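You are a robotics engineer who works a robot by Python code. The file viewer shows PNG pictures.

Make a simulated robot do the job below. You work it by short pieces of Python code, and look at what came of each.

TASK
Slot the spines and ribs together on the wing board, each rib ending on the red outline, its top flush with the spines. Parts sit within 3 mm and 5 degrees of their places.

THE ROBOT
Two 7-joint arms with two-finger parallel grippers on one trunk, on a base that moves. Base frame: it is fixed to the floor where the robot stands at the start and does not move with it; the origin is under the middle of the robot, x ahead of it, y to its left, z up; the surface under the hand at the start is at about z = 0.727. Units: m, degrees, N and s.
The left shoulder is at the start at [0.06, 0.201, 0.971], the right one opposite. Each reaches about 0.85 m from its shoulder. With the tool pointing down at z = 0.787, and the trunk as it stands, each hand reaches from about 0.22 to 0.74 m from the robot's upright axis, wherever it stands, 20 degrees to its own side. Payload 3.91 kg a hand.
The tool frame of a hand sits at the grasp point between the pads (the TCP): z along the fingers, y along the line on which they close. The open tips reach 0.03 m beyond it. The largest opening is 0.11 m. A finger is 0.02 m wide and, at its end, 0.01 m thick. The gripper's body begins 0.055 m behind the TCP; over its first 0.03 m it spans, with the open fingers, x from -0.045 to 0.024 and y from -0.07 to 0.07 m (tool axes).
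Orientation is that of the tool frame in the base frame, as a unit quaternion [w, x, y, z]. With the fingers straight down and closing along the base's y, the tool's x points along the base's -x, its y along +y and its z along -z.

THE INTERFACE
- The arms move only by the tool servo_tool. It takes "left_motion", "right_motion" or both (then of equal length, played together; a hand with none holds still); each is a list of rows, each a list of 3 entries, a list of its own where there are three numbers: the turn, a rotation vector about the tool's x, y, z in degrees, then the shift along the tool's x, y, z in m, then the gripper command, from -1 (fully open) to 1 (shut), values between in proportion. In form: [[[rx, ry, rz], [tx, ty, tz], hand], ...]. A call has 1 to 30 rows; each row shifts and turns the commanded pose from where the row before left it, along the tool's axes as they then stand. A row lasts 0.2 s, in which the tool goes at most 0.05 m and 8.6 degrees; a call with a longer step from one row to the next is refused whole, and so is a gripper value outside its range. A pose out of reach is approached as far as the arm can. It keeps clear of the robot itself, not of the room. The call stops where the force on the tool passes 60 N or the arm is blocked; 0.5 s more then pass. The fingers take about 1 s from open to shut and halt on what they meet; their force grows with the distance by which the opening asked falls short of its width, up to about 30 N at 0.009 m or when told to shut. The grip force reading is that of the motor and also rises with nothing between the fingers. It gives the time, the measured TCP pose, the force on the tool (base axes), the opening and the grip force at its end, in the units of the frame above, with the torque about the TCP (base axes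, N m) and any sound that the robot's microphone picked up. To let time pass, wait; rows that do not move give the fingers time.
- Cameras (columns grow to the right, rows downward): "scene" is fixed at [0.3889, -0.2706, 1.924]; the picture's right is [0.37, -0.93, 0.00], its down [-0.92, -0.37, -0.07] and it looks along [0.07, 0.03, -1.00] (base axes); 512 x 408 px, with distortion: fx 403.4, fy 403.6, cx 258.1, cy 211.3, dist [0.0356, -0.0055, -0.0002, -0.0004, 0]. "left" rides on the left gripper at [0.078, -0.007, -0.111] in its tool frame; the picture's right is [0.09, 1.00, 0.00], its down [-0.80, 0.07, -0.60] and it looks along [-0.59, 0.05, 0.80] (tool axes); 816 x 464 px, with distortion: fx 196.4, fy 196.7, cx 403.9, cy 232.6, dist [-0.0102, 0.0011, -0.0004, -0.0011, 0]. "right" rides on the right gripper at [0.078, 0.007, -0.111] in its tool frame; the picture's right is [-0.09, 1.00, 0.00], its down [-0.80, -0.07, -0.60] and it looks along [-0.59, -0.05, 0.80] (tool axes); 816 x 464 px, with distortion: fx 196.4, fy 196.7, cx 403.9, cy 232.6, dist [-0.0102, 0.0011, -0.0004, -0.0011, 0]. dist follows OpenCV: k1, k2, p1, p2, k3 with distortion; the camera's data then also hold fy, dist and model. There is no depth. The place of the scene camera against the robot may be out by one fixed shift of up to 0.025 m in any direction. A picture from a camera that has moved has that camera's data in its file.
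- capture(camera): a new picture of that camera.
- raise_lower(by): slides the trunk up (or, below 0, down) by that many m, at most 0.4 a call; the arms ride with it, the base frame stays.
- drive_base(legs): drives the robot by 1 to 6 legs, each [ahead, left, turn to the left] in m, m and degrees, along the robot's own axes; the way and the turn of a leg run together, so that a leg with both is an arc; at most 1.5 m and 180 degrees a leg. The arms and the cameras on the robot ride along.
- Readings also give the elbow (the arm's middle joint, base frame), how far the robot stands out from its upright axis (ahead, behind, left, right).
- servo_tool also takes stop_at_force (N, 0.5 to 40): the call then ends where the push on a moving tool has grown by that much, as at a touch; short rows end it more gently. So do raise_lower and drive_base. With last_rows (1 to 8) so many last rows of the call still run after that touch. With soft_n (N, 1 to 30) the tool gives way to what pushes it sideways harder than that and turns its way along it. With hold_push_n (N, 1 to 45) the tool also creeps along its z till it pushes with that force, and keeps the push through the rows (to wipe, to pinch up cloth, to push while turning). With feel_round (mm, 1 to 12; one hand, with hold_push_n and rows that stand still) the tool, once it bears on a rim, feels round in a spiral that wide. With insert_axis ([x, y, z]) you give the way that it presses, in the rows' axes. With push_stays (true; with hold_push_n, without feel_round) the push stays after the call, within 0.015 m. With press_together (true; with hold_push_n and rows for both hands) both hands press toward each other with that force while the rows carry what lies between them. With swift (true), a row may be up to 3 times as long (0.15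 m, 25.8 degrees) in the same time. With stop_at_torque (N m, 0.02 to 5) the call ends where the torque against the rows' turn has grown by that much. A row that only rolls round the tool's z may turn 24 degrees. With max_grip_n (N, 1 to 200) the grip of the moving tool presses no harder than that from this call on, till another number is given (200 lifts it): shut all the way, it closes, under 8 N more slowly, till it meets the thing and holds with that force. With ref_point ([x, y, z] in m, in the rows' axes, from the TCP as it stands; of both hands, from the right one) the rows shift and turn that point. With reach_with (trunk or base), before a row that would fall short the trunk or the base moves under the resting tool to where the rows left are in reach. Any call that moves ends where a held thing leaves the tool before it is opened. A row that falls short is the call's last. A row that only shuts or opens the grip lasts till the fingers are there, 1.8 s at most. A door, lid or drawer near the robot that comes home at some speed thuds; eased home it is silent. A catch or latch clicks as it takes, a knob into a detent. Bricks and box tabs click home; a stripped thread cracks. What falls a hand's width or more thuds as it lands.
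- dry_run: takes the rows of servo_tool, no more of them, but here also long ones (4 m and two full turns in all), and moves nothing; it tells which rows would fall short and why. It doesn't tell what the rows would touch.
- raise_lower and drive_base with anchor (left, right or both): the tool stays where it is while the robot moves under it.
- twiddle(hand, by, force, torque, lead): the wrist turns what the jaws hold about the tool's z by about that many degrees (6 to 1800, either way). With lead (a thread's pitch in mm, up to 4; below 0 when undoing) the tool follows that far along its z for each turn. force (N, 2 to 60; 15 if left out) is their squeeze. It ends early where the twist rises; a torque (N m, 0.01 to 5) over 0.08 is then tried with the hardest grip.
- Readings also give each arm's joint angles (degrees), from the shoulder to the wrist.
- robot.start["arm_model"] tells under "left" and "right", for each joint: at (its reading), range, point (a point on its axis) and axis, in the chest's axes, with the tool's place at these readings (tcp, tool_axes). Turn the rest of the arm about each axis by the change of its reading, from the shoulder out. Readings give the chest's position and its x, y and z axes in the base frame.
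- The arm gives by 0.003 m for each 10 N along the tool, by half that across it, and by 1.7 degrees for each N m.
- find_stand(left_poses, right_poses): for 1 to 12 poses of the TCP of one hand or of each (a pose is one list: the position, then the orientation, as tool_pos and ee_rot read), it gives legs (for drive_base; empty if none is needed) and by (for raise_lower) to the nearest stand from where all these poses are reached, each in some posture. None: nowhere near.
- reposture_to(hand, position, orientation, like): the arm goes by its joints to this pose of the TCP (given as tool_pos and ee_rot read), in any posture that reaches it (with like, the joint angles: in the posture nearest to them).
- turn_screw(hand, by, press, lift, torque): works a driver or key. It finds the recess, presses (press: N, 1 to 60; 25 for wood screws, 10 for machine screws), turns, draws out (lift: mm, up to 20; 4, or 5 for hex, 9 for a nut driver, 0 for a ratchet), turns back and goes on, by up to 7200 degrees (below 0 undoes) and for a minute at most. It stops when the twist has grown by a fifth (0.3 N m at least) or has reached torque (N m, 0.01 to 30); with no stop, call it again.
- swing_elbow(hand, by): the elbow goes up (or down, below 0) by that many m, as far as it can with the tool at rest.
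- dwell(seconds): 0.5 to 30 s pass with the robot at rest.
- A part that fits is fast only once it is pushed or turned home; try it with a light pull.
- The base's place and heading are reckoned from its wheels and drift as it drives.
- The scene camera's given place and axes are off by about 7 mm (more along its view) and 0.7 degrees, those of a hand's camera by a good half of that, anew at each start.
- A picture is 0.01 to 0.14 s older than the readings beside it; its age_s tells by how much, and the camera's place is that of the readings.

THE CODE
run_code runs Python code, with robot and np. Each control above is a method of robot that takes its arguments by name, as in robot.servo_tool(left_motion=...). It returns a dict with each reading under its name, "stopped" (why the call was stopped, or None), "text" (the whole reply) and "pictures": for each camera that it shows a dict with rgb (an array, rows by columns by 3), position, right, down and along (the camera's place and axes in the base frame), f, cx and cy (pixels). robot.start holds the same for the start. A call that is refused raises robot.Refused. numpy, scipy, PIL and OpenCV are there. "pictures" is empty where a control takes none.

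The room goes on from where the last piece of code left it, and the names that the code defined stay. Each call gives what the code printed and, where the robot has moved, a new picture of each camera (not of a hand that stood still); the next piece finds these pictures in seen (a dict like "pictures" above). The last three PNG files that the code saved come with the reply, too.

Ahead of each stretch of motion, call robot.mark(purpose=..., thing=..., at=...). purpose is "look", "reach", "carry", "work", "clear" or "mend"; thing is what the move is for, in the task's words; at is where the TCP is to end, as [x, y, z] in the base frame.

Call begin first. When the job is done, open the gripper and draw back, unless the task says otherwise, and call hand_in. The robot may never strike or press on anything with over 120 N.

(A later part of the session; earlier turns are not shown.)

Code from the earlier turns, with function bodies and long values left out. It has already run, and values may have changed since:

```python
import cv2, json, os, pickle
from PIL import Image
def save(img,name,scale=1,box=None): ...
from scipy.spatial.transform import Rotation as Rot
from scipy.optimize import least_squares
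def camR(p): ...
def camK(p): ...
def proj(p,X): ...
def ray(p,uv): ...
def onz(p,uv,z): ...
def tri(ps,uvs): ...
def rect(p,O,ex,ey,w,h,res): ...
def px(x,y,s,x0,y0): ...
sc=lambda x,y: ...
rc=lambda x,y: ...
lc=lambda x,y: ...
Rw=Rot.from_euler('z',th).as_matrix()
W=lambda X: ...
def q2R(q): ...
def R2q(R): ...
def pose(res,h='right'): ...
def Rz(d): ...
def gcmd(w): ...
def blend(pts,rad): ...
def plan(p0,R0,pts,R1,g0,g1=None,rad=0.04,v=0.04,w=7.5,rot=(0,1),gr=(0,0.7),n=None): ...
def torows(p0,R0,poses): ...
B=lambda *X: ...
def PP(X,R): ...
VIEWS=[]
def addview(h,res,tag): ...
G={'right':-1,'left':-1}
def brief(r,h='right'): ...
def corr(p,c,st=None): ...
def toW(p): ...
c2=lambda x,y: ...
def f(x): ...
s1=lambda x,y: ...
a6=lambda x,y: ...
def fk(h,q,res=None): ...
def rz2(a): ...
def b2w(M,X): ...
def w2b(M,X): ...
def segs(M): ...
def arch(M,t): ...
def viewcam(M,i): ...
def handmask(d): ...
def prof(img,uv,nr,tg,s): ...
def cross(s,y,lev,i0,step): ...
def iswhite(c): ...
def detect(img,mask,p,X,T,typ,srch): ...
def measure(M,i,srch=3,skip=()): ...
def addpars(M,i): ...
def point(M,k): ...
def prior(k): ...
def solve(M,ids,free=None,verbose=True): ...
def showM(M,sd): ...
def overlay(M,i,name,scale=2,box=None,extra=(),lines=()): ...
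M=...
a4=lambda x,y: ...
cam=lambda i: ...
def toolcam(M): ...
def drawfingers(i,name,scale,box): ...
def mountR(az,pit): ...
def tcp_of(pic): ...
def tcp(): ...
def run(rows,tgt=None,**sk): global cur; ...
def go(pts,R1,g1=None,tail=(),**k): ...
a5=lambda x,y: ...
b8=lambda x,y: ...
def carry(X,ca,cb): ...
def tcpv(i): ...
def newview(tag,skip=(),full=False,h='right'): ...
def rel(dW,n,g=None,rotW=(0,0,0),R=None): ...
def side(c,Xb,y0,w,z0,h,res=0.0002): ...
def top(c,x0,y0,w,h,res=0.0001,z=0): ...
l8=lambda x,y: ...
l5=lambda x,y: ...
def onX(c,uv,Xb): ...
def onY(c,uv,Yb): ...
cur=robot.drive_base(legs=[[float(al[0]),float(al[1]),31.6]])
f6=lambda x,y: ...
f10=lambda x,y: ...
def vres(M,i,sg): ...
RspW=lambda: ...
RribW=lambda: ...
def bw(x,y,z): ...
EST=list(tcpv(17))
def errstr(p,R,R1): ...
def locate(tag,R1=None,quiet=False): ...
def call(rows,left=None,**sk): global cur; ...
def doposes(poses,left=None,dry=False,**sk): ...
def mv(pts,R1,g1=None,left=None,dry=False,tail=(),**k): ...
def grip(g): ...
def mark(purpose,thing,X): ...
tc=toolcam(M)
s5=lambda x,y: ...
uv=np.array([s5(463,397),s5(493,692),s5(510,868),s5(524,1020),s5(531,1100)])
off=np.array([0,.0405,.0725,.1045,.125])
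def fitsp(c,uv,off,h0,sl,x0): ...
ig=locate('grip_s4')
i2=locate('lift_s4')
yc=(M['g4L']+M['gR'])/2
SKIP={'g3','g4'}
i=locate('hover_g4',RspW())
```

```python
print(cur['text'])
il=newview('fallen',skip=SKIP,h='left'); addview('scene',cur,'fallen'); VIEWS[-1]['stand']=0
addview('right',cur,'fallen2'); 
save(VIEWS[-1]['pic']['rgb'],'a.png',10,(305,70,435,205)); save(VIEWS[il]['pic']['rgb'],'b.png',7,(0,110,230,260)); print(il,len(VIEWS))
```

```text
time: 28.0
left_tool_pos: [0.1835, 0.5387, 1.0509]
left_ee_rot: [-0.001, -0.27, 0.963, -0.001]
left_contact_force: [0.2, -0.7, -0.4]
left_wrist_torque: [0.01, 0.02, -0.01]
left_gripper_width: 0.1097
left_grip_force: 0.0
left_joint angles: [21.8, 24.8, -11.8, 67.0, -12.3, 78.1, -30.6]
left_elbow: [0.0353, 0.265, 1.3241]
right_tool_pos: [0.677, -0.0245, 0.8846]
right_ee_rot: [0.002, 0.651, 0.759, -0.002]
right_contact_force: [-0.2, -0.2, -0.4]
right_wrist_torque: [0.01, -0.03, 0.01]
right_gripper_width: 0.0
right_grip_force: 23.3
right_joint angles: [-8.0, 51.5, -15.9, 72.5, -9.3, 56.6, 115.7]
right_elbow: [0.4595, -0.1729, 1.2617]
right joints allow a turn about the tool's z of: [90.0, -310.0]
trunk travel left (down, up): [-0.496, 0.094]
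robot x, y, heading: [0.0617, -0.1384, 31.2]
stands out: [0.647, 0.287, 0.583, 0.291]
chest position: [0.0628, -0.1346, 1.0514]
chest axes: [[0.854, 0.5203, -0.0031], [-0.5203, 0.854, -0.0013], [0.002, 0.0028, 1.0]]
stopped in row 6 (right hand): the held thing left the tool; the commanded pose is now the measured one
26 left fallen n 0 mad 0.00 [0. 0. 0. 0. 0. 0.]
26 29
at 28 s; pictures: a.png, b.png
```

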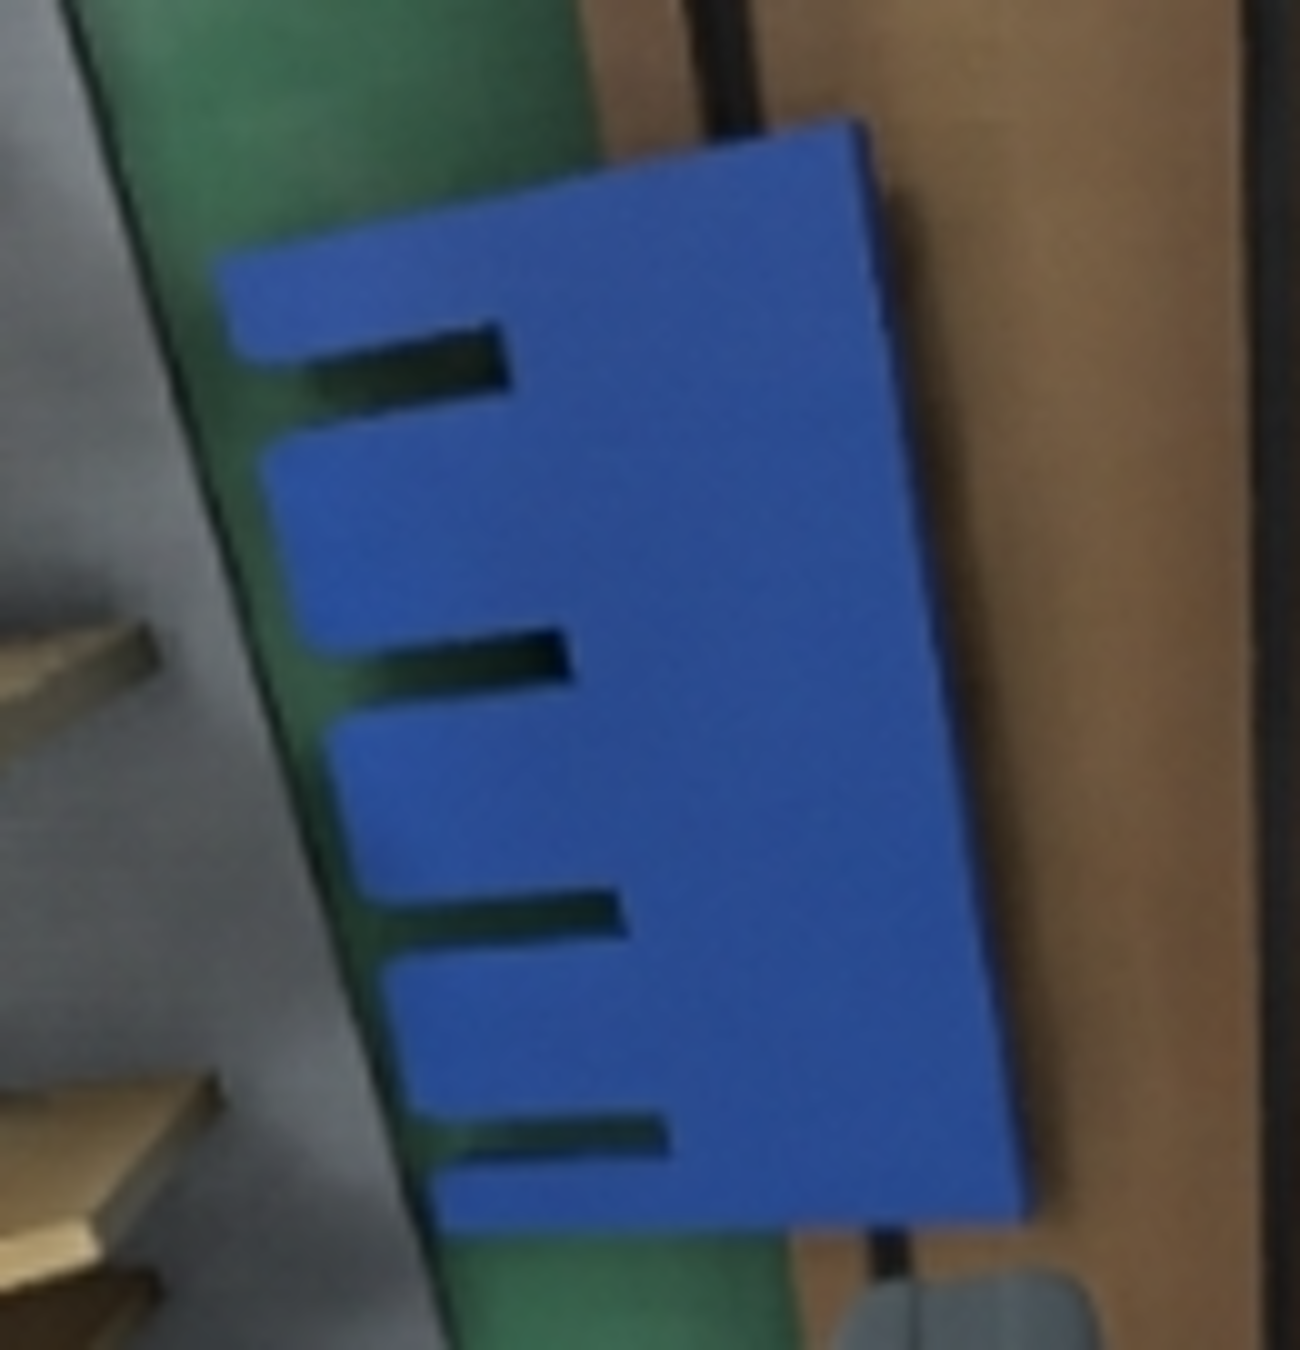

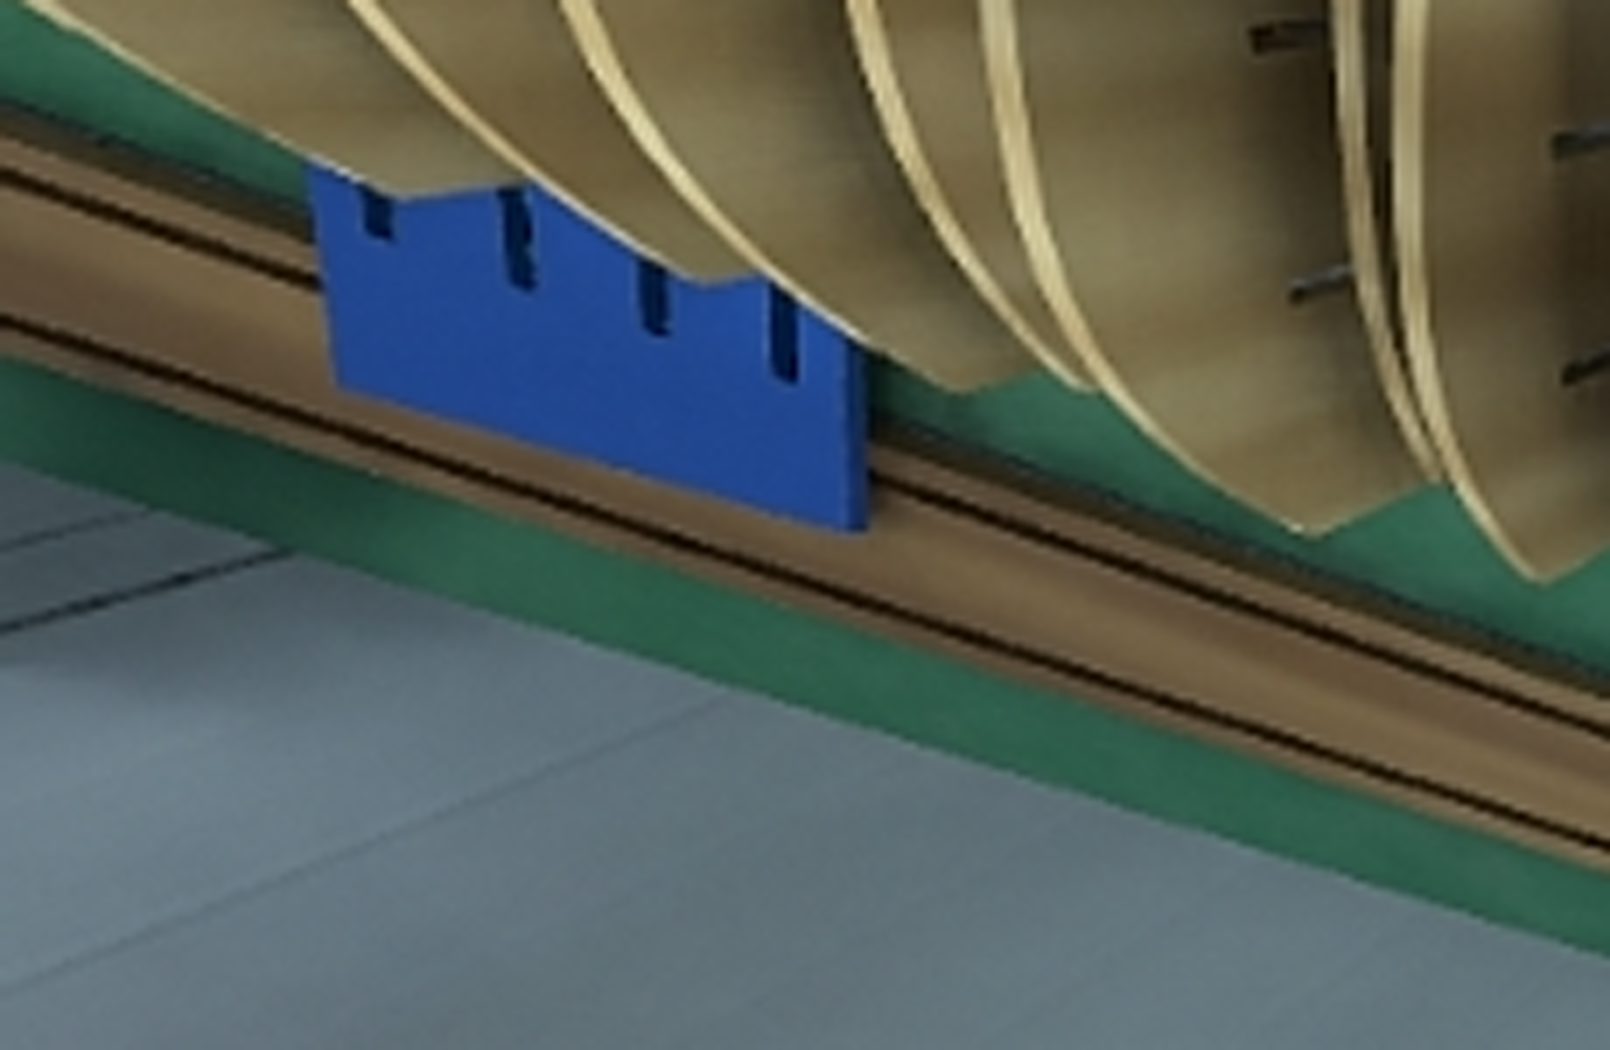

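```python
t10=lambda x,y:px(x,y,10,305,70); t7=lambda x,y:px(x,y,7,0,110)
def spts(h0,h1,foot):
    top=lambda s:h0+(h1-h0)*s/0.125; fl=lambda s:foot+(top(s)-foot)/2
    P=[(0,0),(.125,0),(0,h0),(.125,h1)]
    for k in range(4): c=.0145+.032*k; P+=[(c-.0035,fl(c)),(c+.0035,fl(c))]
    return np.c_[np.array(P),np.zeros(len(P))]
uvR=np.array([t10(*q) for q in[(848,122),(1020,1220),(215,262),(440,1238),(498,322),(513,390),(562,626),(577,681),(617,889),(628,937),(665,1114),(672,1157)]])
uvL=np.array([t7(*q) for q in[(848,528),(335,385),(786,383),(657,335),(524,290),(381,240)]])
cR,cL=cam(25),cam(26)
R0=np.array([[0,-1,0],[-1,0,0],[0,0,-1.]]).T
def f(x):
    R=Rot.from_rotvec(x[3:6]).as_matrix()@R0; P=spts(*x[6:9])@R.T+x[:3]
    PL=np.vstack([P[:2],(P[4::2]+P[5::2])/2])
    return np.r_[((proj(cR,b2w(M,P))-uvR)/0.3).ravel(),((proj(cL,b2w(M,PL))-uvL+x[9:11])/0.5).ravel(),x[9:11]/1.0]
s=least_squares(f,[0.66,0,0.01,0,0,0,0.078,0.0945,0.01,0,0],x_scale=[.001]*9+[1,1]); print(s.x,s.fun.round(1))
RF=Rot.from_rotvec(s.x[3:6]).as_matrix()@R0; OF=s.x[:3].copy(); SH=s.x[6:9].copy(); print(RF); print(spts(*SH)[:4]@RF.T+OF)
print(np.sqrt(np.diag(np.linalg.inv(s.jac.T@s.jac))))
```

```text
[ 0.6546 -0.0503  0.0089 -0.0214 -0.2907  0.064   0.0818  0.0958  0.0092 -1.1798  0.57  ] [-0.6  0.1  0.2  0.9 -0.2  0.   0.3 -0.9  0.2 -0.6  1.   0.  -0.2 -0.7 -0.2  1.  -0.5 -1.   0.3  0.4 -0.8  0.   0.8  1.   0.5  1.2  1.2  0.2  0.2 -0.8 -0.1
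  0.  -0.8 -0.6 -0.5 -0.3 -1.2  0.6]
[[ 0.06   -0.956   0.2871]
 [-0.9977 -0.0662 -0.0118]
 [ 0.0303 -0.2858 -0.9578]]
[[ 0.6546 -0.0503  0.0089]
 [ 0.6621 -0.175   0.0127]
 [ 0.5764 -0.0557 -0.0145]
 [ 0.5705 -0.1814 -0.0147]]
[0.0003 0.0002 0.001  0.0066 0.0108 0.0029 0.0007 0.0009 0.0005 0.3746 0.2536]
at 28 s; pictures: none, as the robot has not moved
```

```python
mark('mend','tall short spine',bw(0.669,-0.114,0.031))
mv([bw(0.644,-0.114,0.09),bw(0.644,-0.114,0.045)],RspW(),v=0.025,rad=0.03)
i=locate('over_flat',RspW())
mv([bw(0.644,-0.114,0.028)],RspW(),v=0.003,stop_at_force=3)
i=locate('press_flat',RspW())
save(VIEWS[i]['pic']['rgb'],'a.png',5,(230,60,500,280))
```

```text
t 29.9 rows 7 F [ 0.5 -0.1  0.7] T [ 0.04 -0.02 -0.02] w 0.0 gf 23.5 j [ -6  64 -16  74  -8  43 117] chest 1.0511
  view 29 over_flat n 11 mad 0.22 board [ 642.  -112.8   43.9] rot [0.21 0.17 0.19] vs reckoned [-2.   1.2 -1.1]
t 31.6 rows 7 F [0.3 0.4 0.4] T [-0.   -0.02 -0.01] w 0.0 gf 23.3 j [ -6  65 -16  73  -8  42 117] chest 1.051
    ["stopped in row 6 (right hand): the force on the tool changed by as much as was asked; the commanded pose now lies on the row's line, as far along as t"]
  view 30 press_flat n 13 mad 0.19 board [ 644.4 -113.8   34. ] rot [0.23 0.16 0.23] vs reckoned [0.4 0.2 6. ]
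at 32 s; pictures: scene, right, a.png
```

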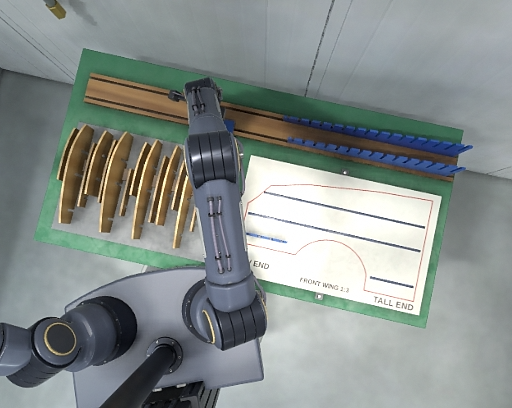

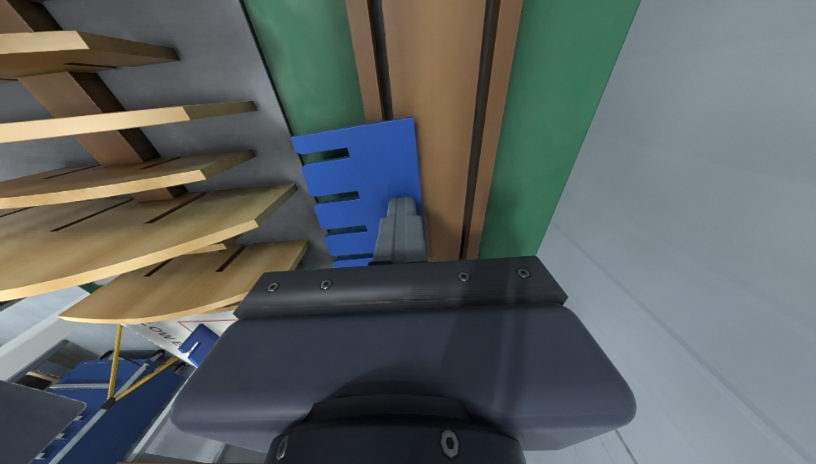

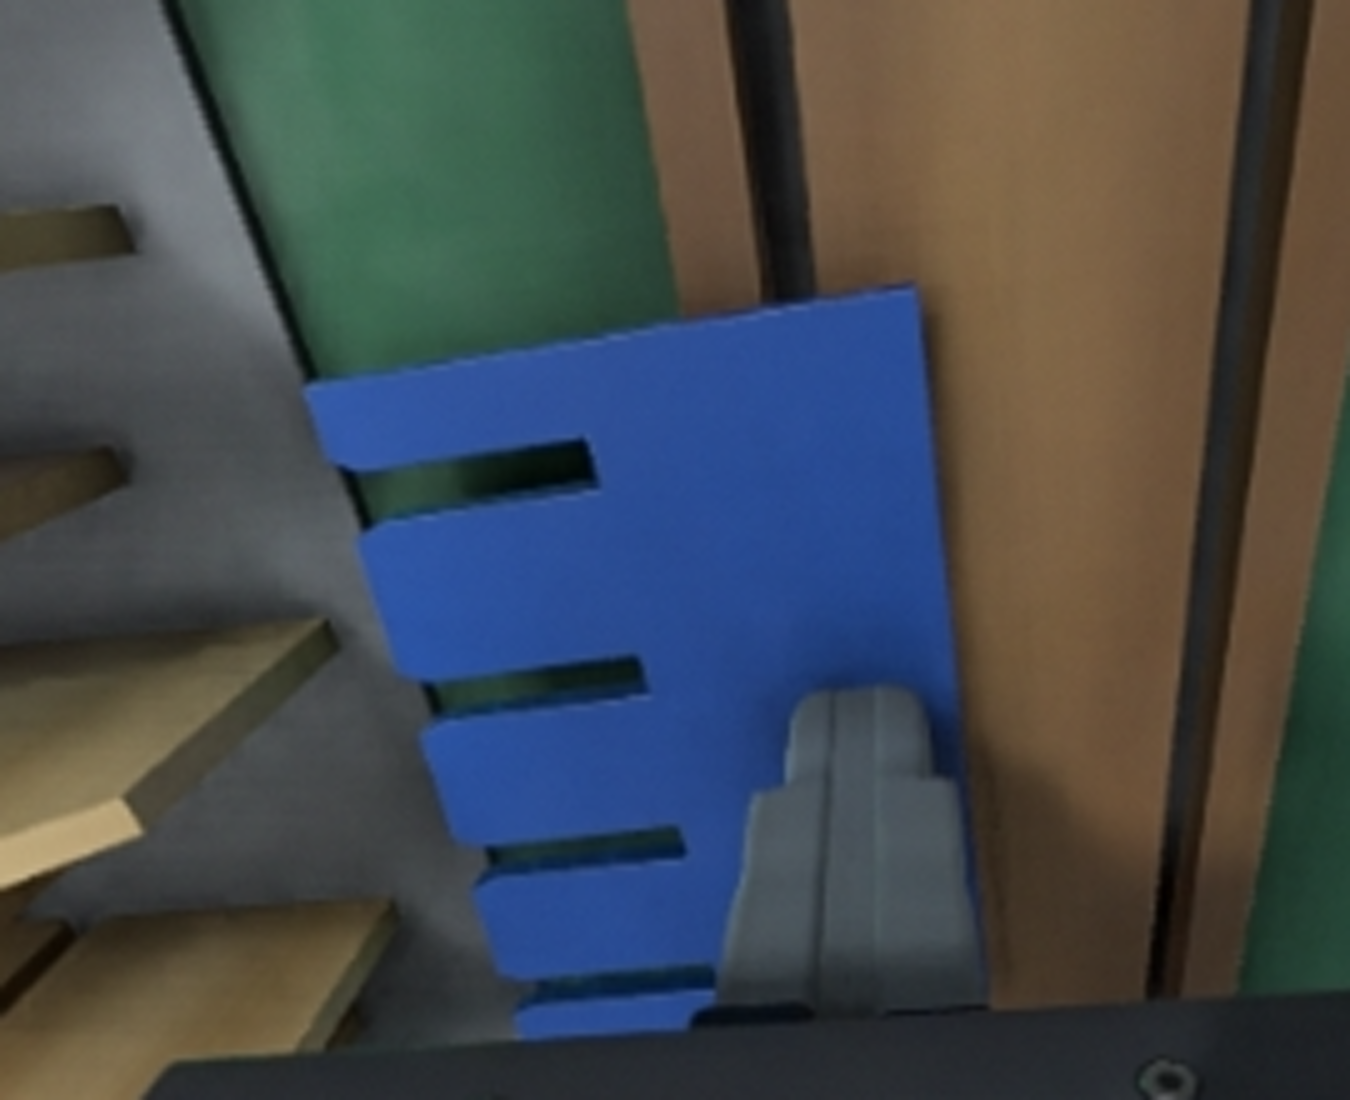

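```python
p,R=EST
doposes([(p,R,1)]+[(p+rz2(M['bpsi'])@[d,0,0],R,1) for d in(0.003,0.008,0.013,0.018,0.022,0.025)],hold_push_n=4)
i=locate('dragged',RspW())
save(VIEWS[i]['pic']['rgb'],'a.png',5,(230,60,500,280))
mv([bw(0.667,-0.116,0.06),bw(0.640,-0.119,0.06)],rz2(0.06)@RspW(),gcmd(0.11),v=0.012,rad=0.012,gr=(0.2,0.7),tail=[None]*2)
i=locate('open_flat',RspW())
save(VIEWS[i]['pic']['rgb'],'b.png',5,(270,60,560,280))
```

```text
t 33.5 rows 7 F [-2.  -0.2  5.2] T [0.02 0.08 0.03] w 0.0 gf 23.4 j [ -4  68 -16  66  -8  47 116] chest 1.0511
  view 31 dragged n 14 mad 0.21 board [ 669.1 -112.9   33.8] rot [-0.24  0.05  0.23] vs reckoned [-0.3  0.9 -0.2]
t 35.6 rows 8 F [-0.3  0.6 -0.5] T [ 0.02 -0.02 -0.01] w 0.1096 gf 0.2 j [ -7  62 -16  76  -8  43 114] chest 1.0511
  view 32 open_flat n 16 mad 0.16 board [ 640.1 -119.    57.9] rot [ 0.04 -0.29  3.18] vs reckoned [ 0.1  0.  -2.1]
at 36 s; pictures: scene, right, a.png, b.png
```

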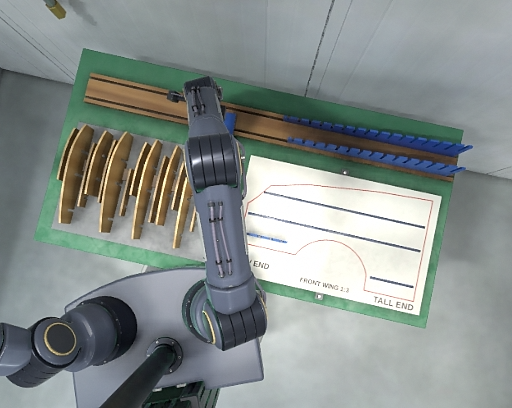

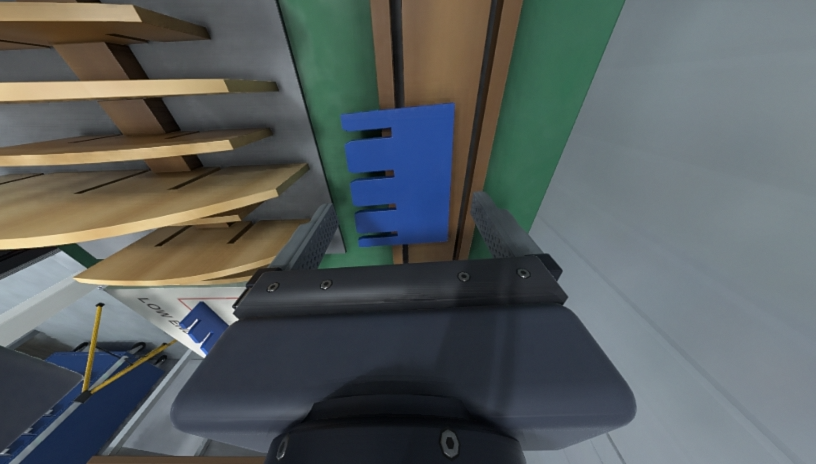

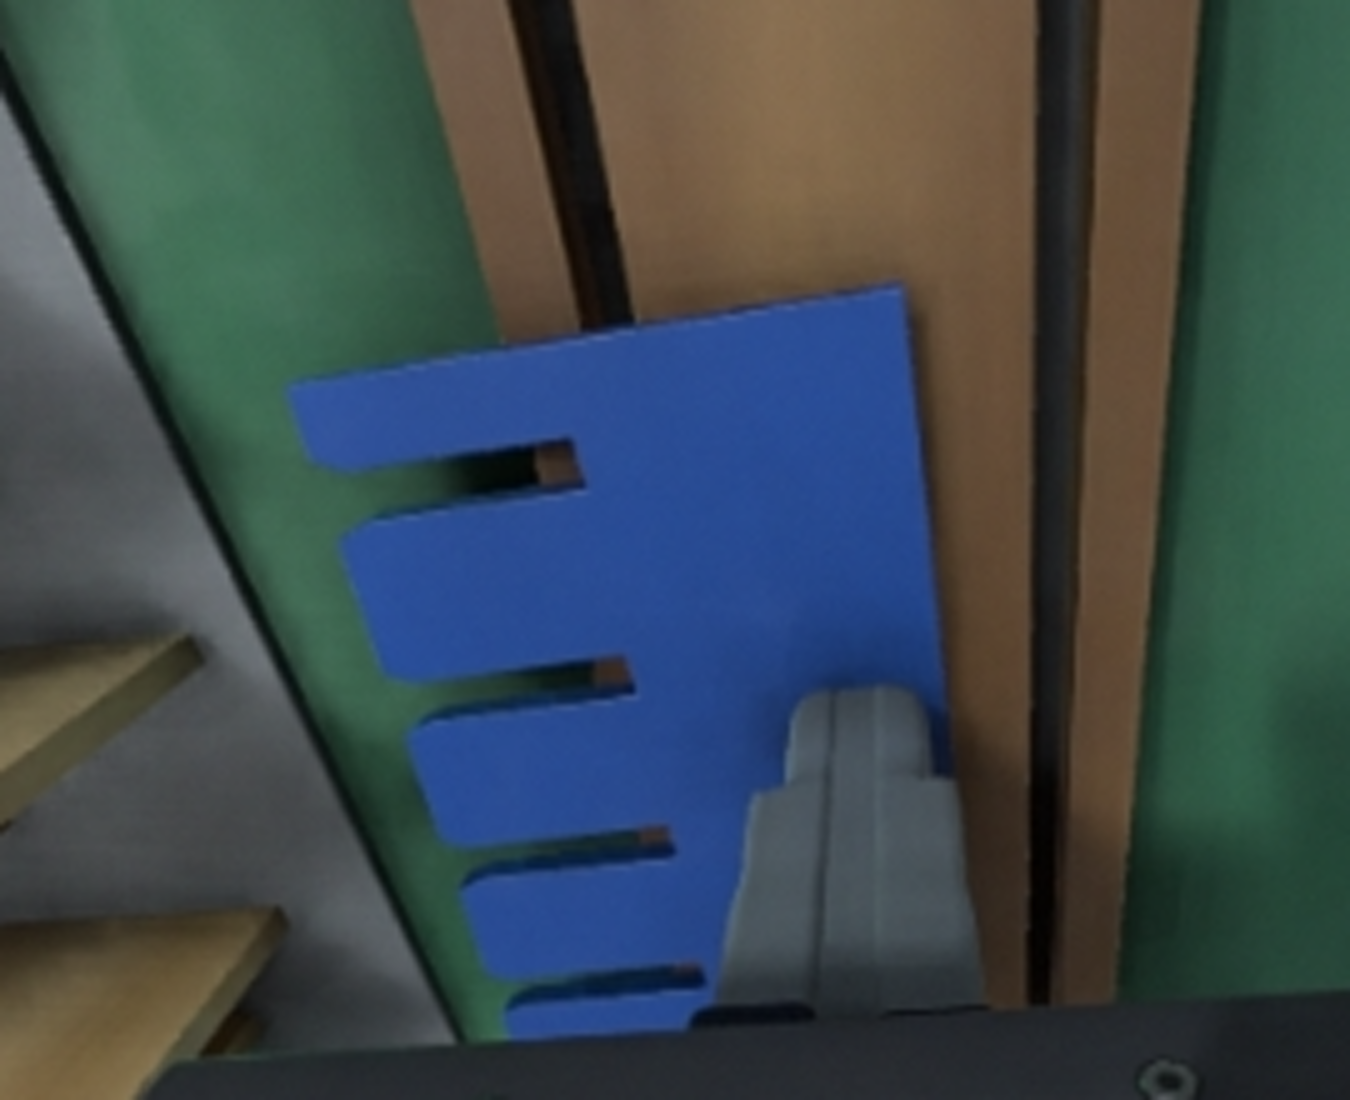

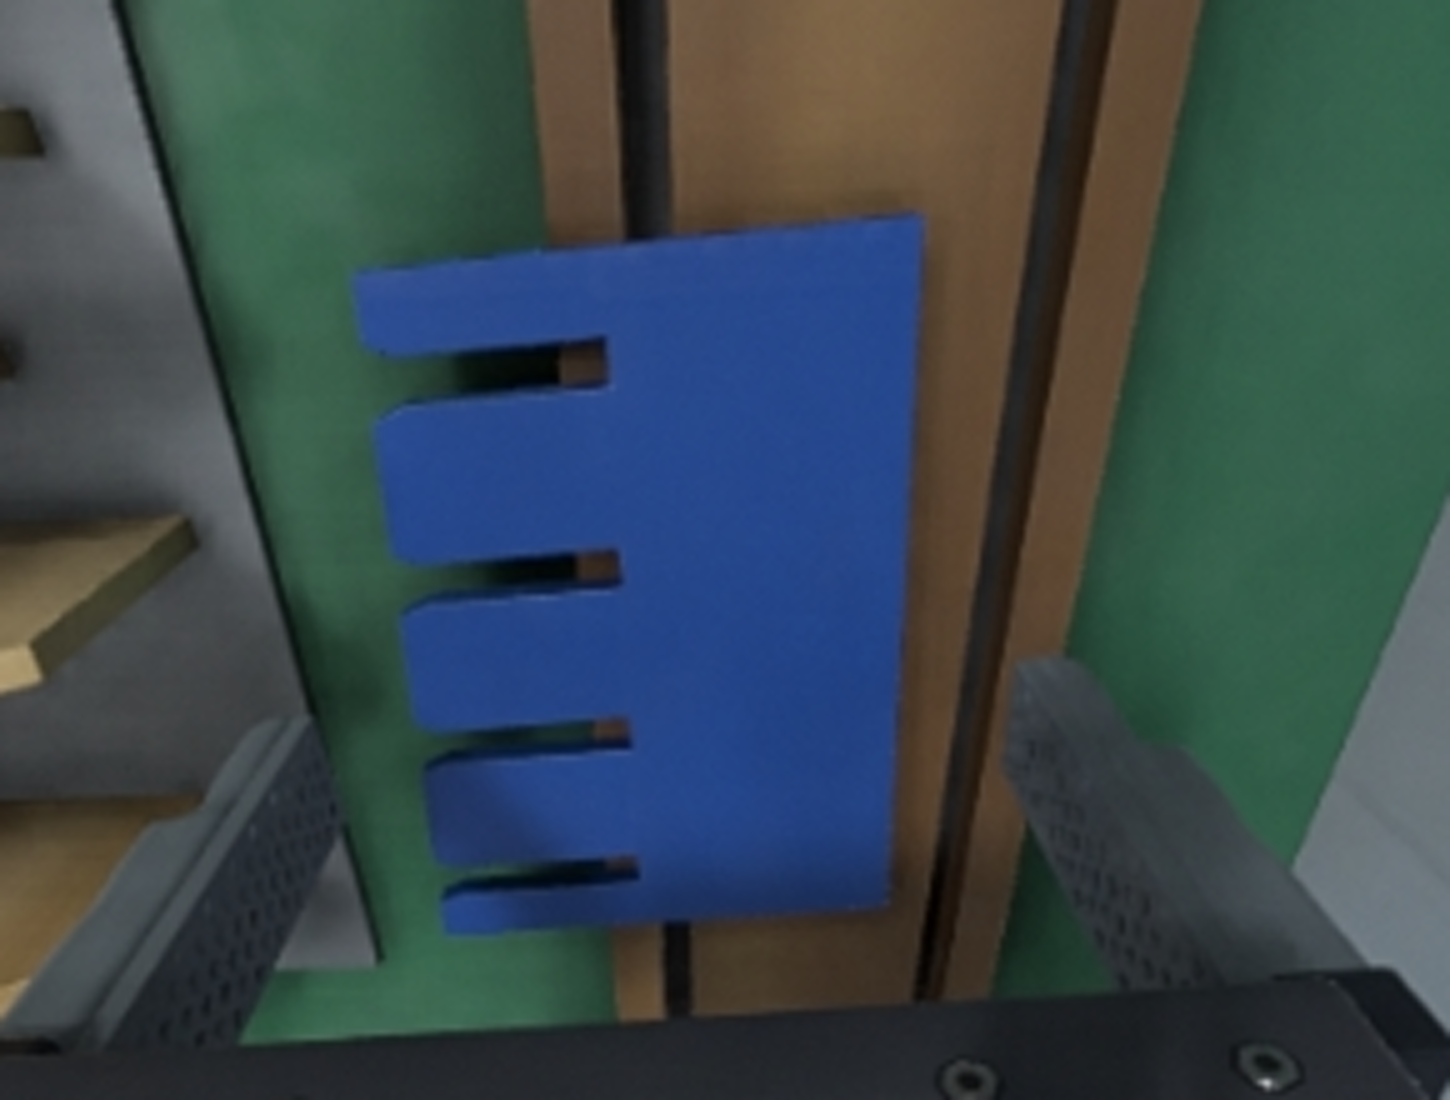

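```python
u5=lambda x,y:px(x,y,5,270,60)
uvR=np.array([u5(*q) for q in[(921,214),(889,907),(355,272),(444,935),(605,338),(607,388),(617,550),(621,586),(629,718),(631,749),(636,857),(638,879)]])
cR=cam(32); R0=np.array([[0,-1,0],[-1,0,0],[0,0,-1.]]).T
def f(x):
    R=rz2(x[3])@R0; P=spts(*x[4:7])@R.T+x[:3]; return ((proj(cR,b2w(M,P))-uvR)/0.3).ravel()
s=least_squares(f,[0.68,-0.05,0.002,0.06,*SH],x_scale=.001); print(s.x,s.fun.round(1))
OF=s.x[:3].copy(); RF=rz2(s.x[3])@R0; SH=s.x[4:7].copy(); yawF=s.x[3]
hc=(SH[0]+(SH[1]-SH[0])*0.0725/0.125)/2; gp=OF+RF@[0.066,hc,0]; print('grasp',gp,hc)
# left arm frames
def stW(p,R):
    st=[M['s1_%d'%k] for k in range(3)]; Q=rz2(st[2]); piv=np.array([0.5,-0.3,0]); return Q@(W(p)-piv)+piv+[st[0],st[1],0],Q@Rw.T@R
PH=bw(0.47,-0.22,0.28); RH=RspW()
RL=RH@np.array([[0,-1,0],[0,0,1],[-1,0,0.]]).T
PL=PH+RH@[0.051,0.0188,0.0295]; PLpre=PL+RH@[0.07,0,0]
RL2=RL@Rz(90) if (RL@Rz(90))[2,0]>0 else RL@Rz(-90); print(RL.round(2),RL2.round(2))
pl_,Rl_=stW(*pose(cur,'left'))
Lp=[(PLpre,RL,0.2),(PL,RL,0.2),(PL,RL,0.2),(PL,RL2,0.2),(PL,RL2,0.2)]
PH2=PL+RH@[-0.0475,0,-0.052]
Rp=[(PH,RH,-1),(PH,RH,-1),(PH+[0,0,0.08],RH,-1),(PH+[0,0,0.08],RH,.5),(PH2,RH,.5)]
print(robot.dry_run(left_motion=torows(pl_,Rl_,Lp),right_motion=torows(EST[0],EST[1],Rp))['text'])
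```

```text
[ 0.6793 -0.0498  0.001   0.0575  0.0818  0.0973  0.0101] [ 0.6  1.  -0.9 -1.2  0.1  2.   0.3  0.7 -1.1 -2.   1.5 -1.5 -0.3 -1.5  0.3  1.2 -1.4 -0.4  0.1  0.5 -0.4 -1.   0.8  2.2]
grasp [ 0.6378 -0.1183  0.001 ] 0.04538014983974297
[[-1.    0.   -0.01]
 [ 0.01  0.   -1.  ]
 [ 0.   -1.    0.  ]] [[-0.   -1.   -0.01]
 [ 0.    0.01 -1.  ]
 [ 1.   -0.    0.  ]]
every row is in reach
at 36 s; pictures: scene
```

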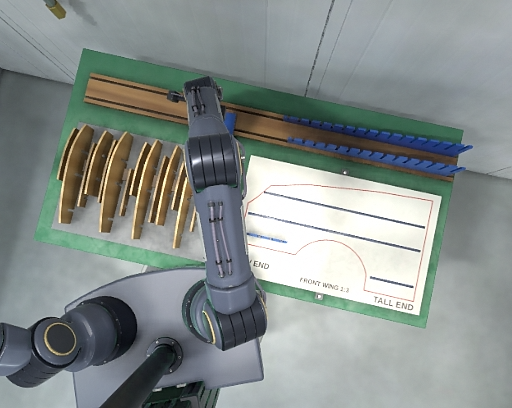

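```python
Rf=rz2(yawF)@RspW()
mark('mend','tall short spine',bw(gp[0],gp[1],0.0285))
p,R=EST
doposes([(bw(gp[0],gp[1],z),Rf,-1) for z in(0.053,0.048,0.043,0.038,0.034,0.032,0.030,0.028,0.026,0.024)],stop_at_force=3)
i=locate('down_flat',Rf)
p,R=EST
doposes([(p+[0,0,0.0003],R,-1),(p+[0,0,0.0003],R,1)])
ig=locate('grip_flat',Rf)
save(VIEWS[ig]['pic']['rgb'],'a.png',5,(270,60,560,280))
```

```text
t 38.1 rows 10 F [-0.1  0.3  0.1] T [-0.01  0.    0.  ] w 0.1096 gf 0.0 j [ -6  65 -16  75  -8  40 114] chest 1.051
    ["stopped in row 10 (right hand): the force on the tool changed by as much as was asked; the commanded pose now lies on the row's line, as far along as "]
  view 33 down_flat n 17 mad 0.17 board [ 637.8 -119.3   27.5] rot [ 0.08 -0.21 -0.06] vs reckoned [-0.  -1.1  3.5]
t 39.5 rows 2 F [-0.3  0.1  1.7] T [-0.09  0.02 -0.08] w 0.09 gf 29.6 j [ -6  65 -16  75  -8  41 114] chest 1.0511
  view 34 grip_flat n 19 mad 0.13 board [ 638.4 -119.3   28.3] rot [-0.07  0.1  -0.28] vs reckoned [0.7 0.  0.6]
at 40 s; pictures: scene, right, a.png
```

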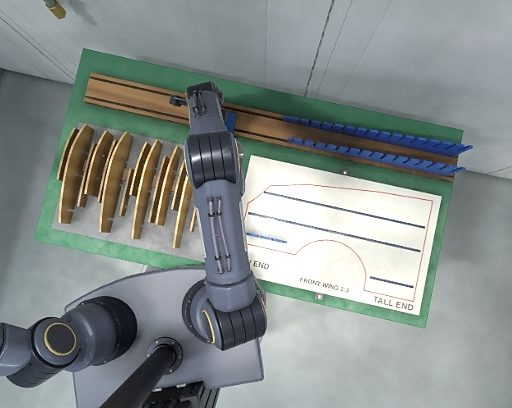

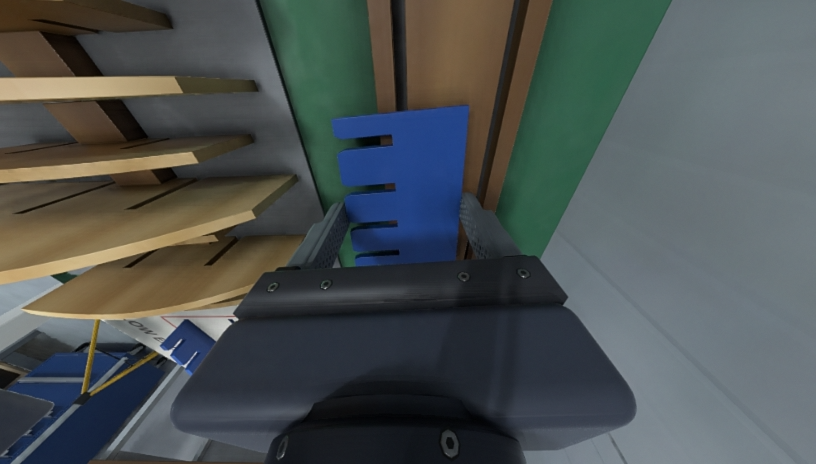

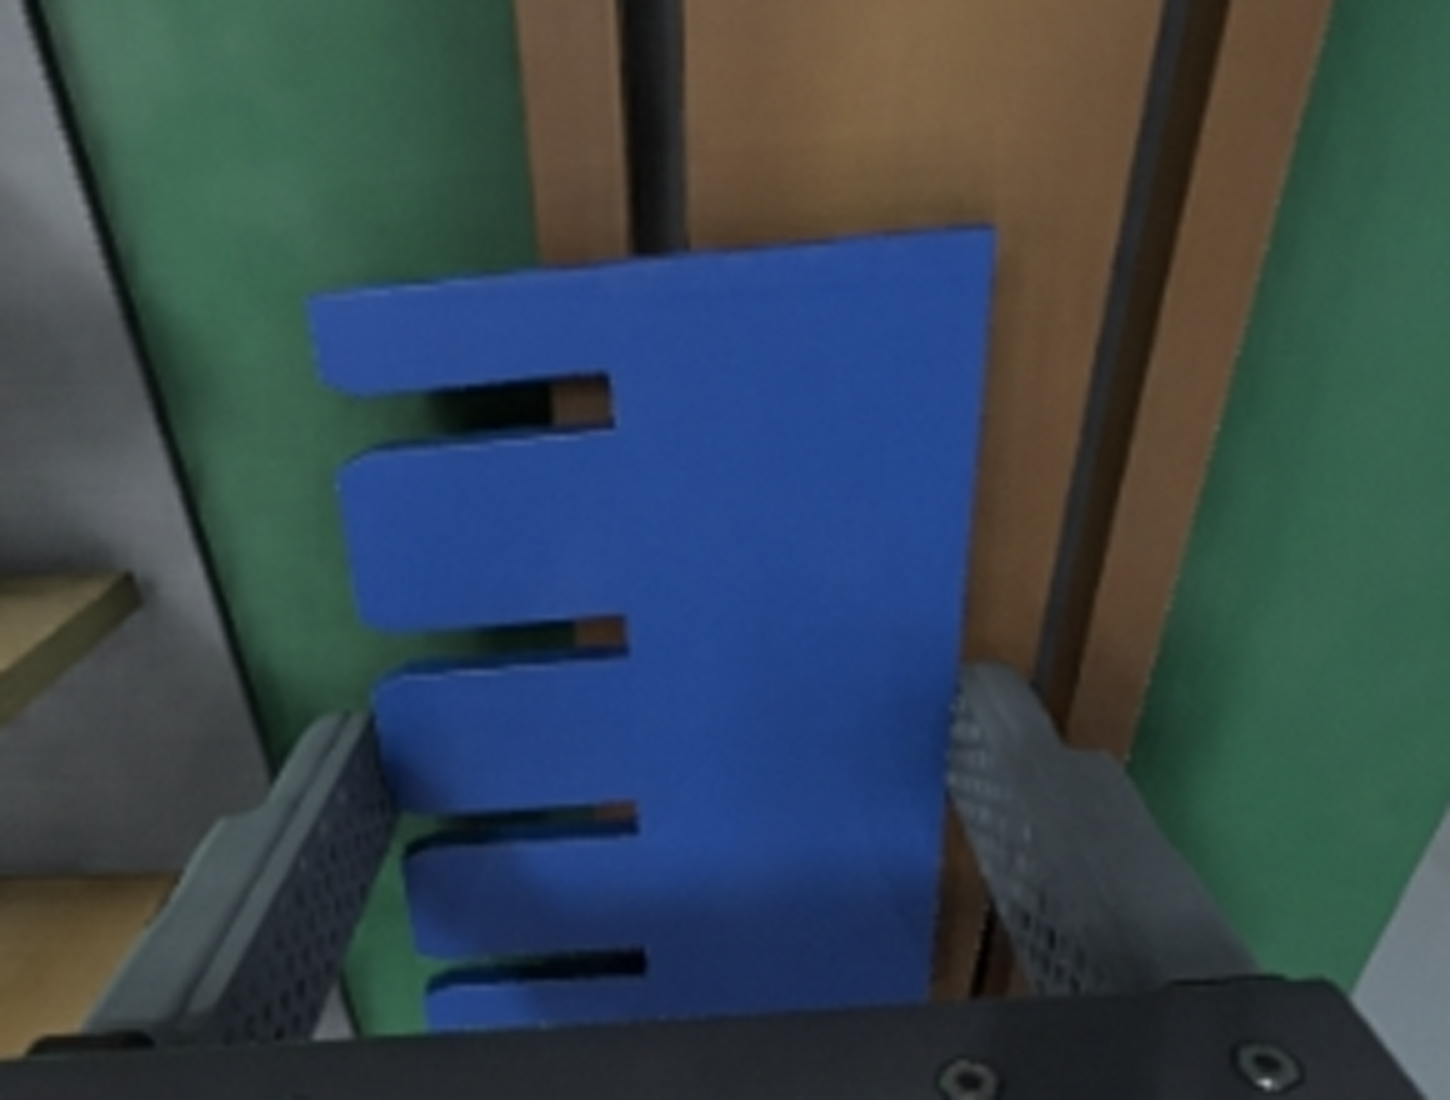

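```python
PH=bw(0.49,-0.38,0.235); RH=RspW()
mark('mend','tall short spine',PH)
mv([EST[0]+[0,0,0.03]],EST[1],v=0.008)
i=locate('lift_flat',Rf)
save(VIEWS[i]['pic']['rgb'],'a.png',5,(270,60,560,280))
```

```text
t 41.1 rows 6 F [-0.5  1.1 -1. ] T [-0.02 -0.02  0.  ] w 0.09 gf 30.2 j [ -7  62 -17  76  -8  43 114] chest 1.0511
  view 35 lift_flat n 22 mad 0.24 board [ 638.9 -118.5   59. ] rot [ 0.07  0.08 -0.15] vs reckoned [0.5 0.8 0.7]
at 41 s; pictures: scene, right, a.png
```

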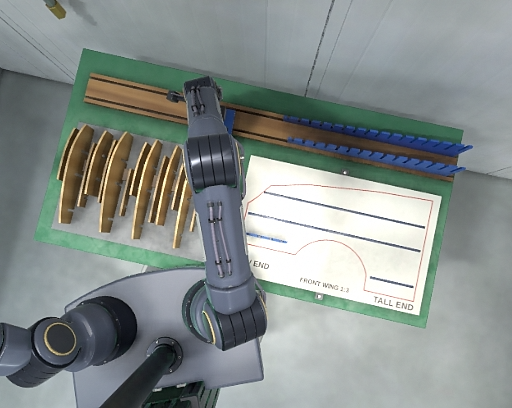

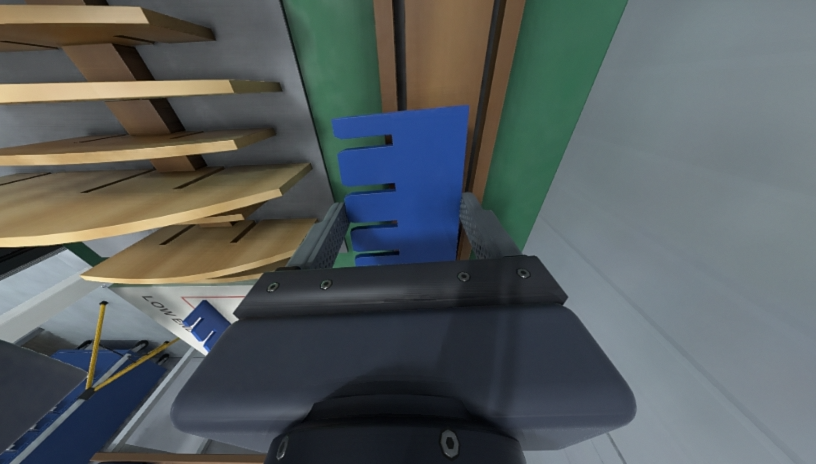

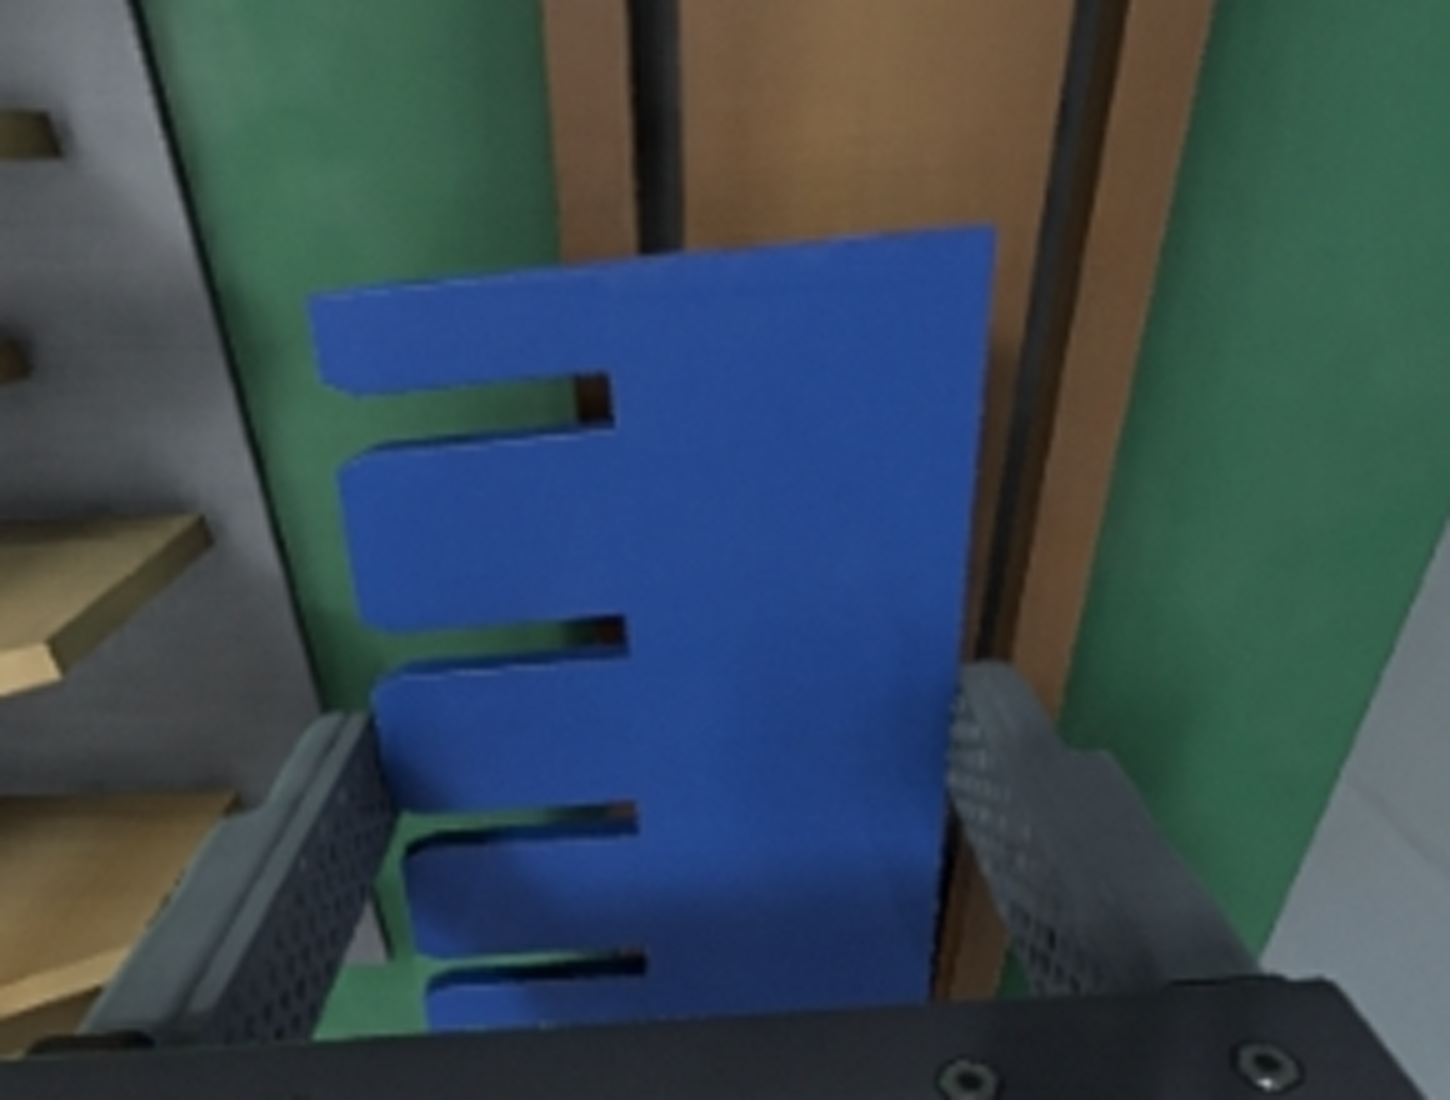

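```python
RL=RH@np.array([[0,-1,0],[0,0,1],[-1,0,0.]]).T
PL=PH+RH@[0.051,0.0188,0.0295]; PLpre=PL+RH@[0.08,0,0]
pl_,Rl_=stW(*pose(cur,'left'))
Lp=plan(pl_,Rl_,[np.array([0.49,0.02,1.01]),PLpre+[0,0.06,0.005],PLpre],RL,-1,gcmd(0.03),rad=[0.25,0.05],v=0.04,rot=(0,0.75),n=26)
lrows=torows(pl_,Rl_,Lp)
Rp=plan(EST[0],EST[1],[bw(0.62,-0.22,0.15),PH],RH,1,rad=0.1,v=0.02,n=len(lrows))
print(len(lrows),len(Rp),robot.dry_run(left_motion=lrows,right_motion=torows(EST[0],EST[1],Rp))['text'])
doposes(Rp,left=lrows); G['left']=lrows[-1][2]
i=locate('present',RH); il=newview('present',skip=SKIP,h='left')
pl_,Rl_=stW(*pose(cur,'left')); print(errstr(pl_,Rl_,RL),w2b(M,PLpre),cur['left_joint angles'],w2b(M,W(cur['left_elbow'])))
save(VIEWS[i]['pic']['rgb'],'a.png',5,(270,0,560,280)); save(VIEWS[il]['pic']['rgb'],'b.png',4,(200,0,620,280))
```

```text
26 26 every row is in reach
t 47.5 rows 26 F [ 0.2 -0.6 -0.7] T [0.03 0.02 0.02] w 0.09 gf 29.9 j [  1   8 -28 115 -18  50  94] chest 1.0526
  view 36 present n 139 mad 0.13 board [ 491.2 -382.   234.9] rot [0.24 0.34 0.23] vs reckoned [ 1.2 -2.  -0.1]
37 left present n 255 mad 0.25 [-2.6  0.4  3.1  1.6  1.9 -0.7]
board [ 508.1 -248.2  204.4] rot [ 0.19  0.39 -0.13] [ 0.5088 -0.249   0.2055] [-9.3, 84.0, 30.7, 74.2, 54.6, 51.7, -45.3] [0.3351 0.1496 0.3799]
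at 47 s; pictures: scene, right, left, a.png, b.png
```

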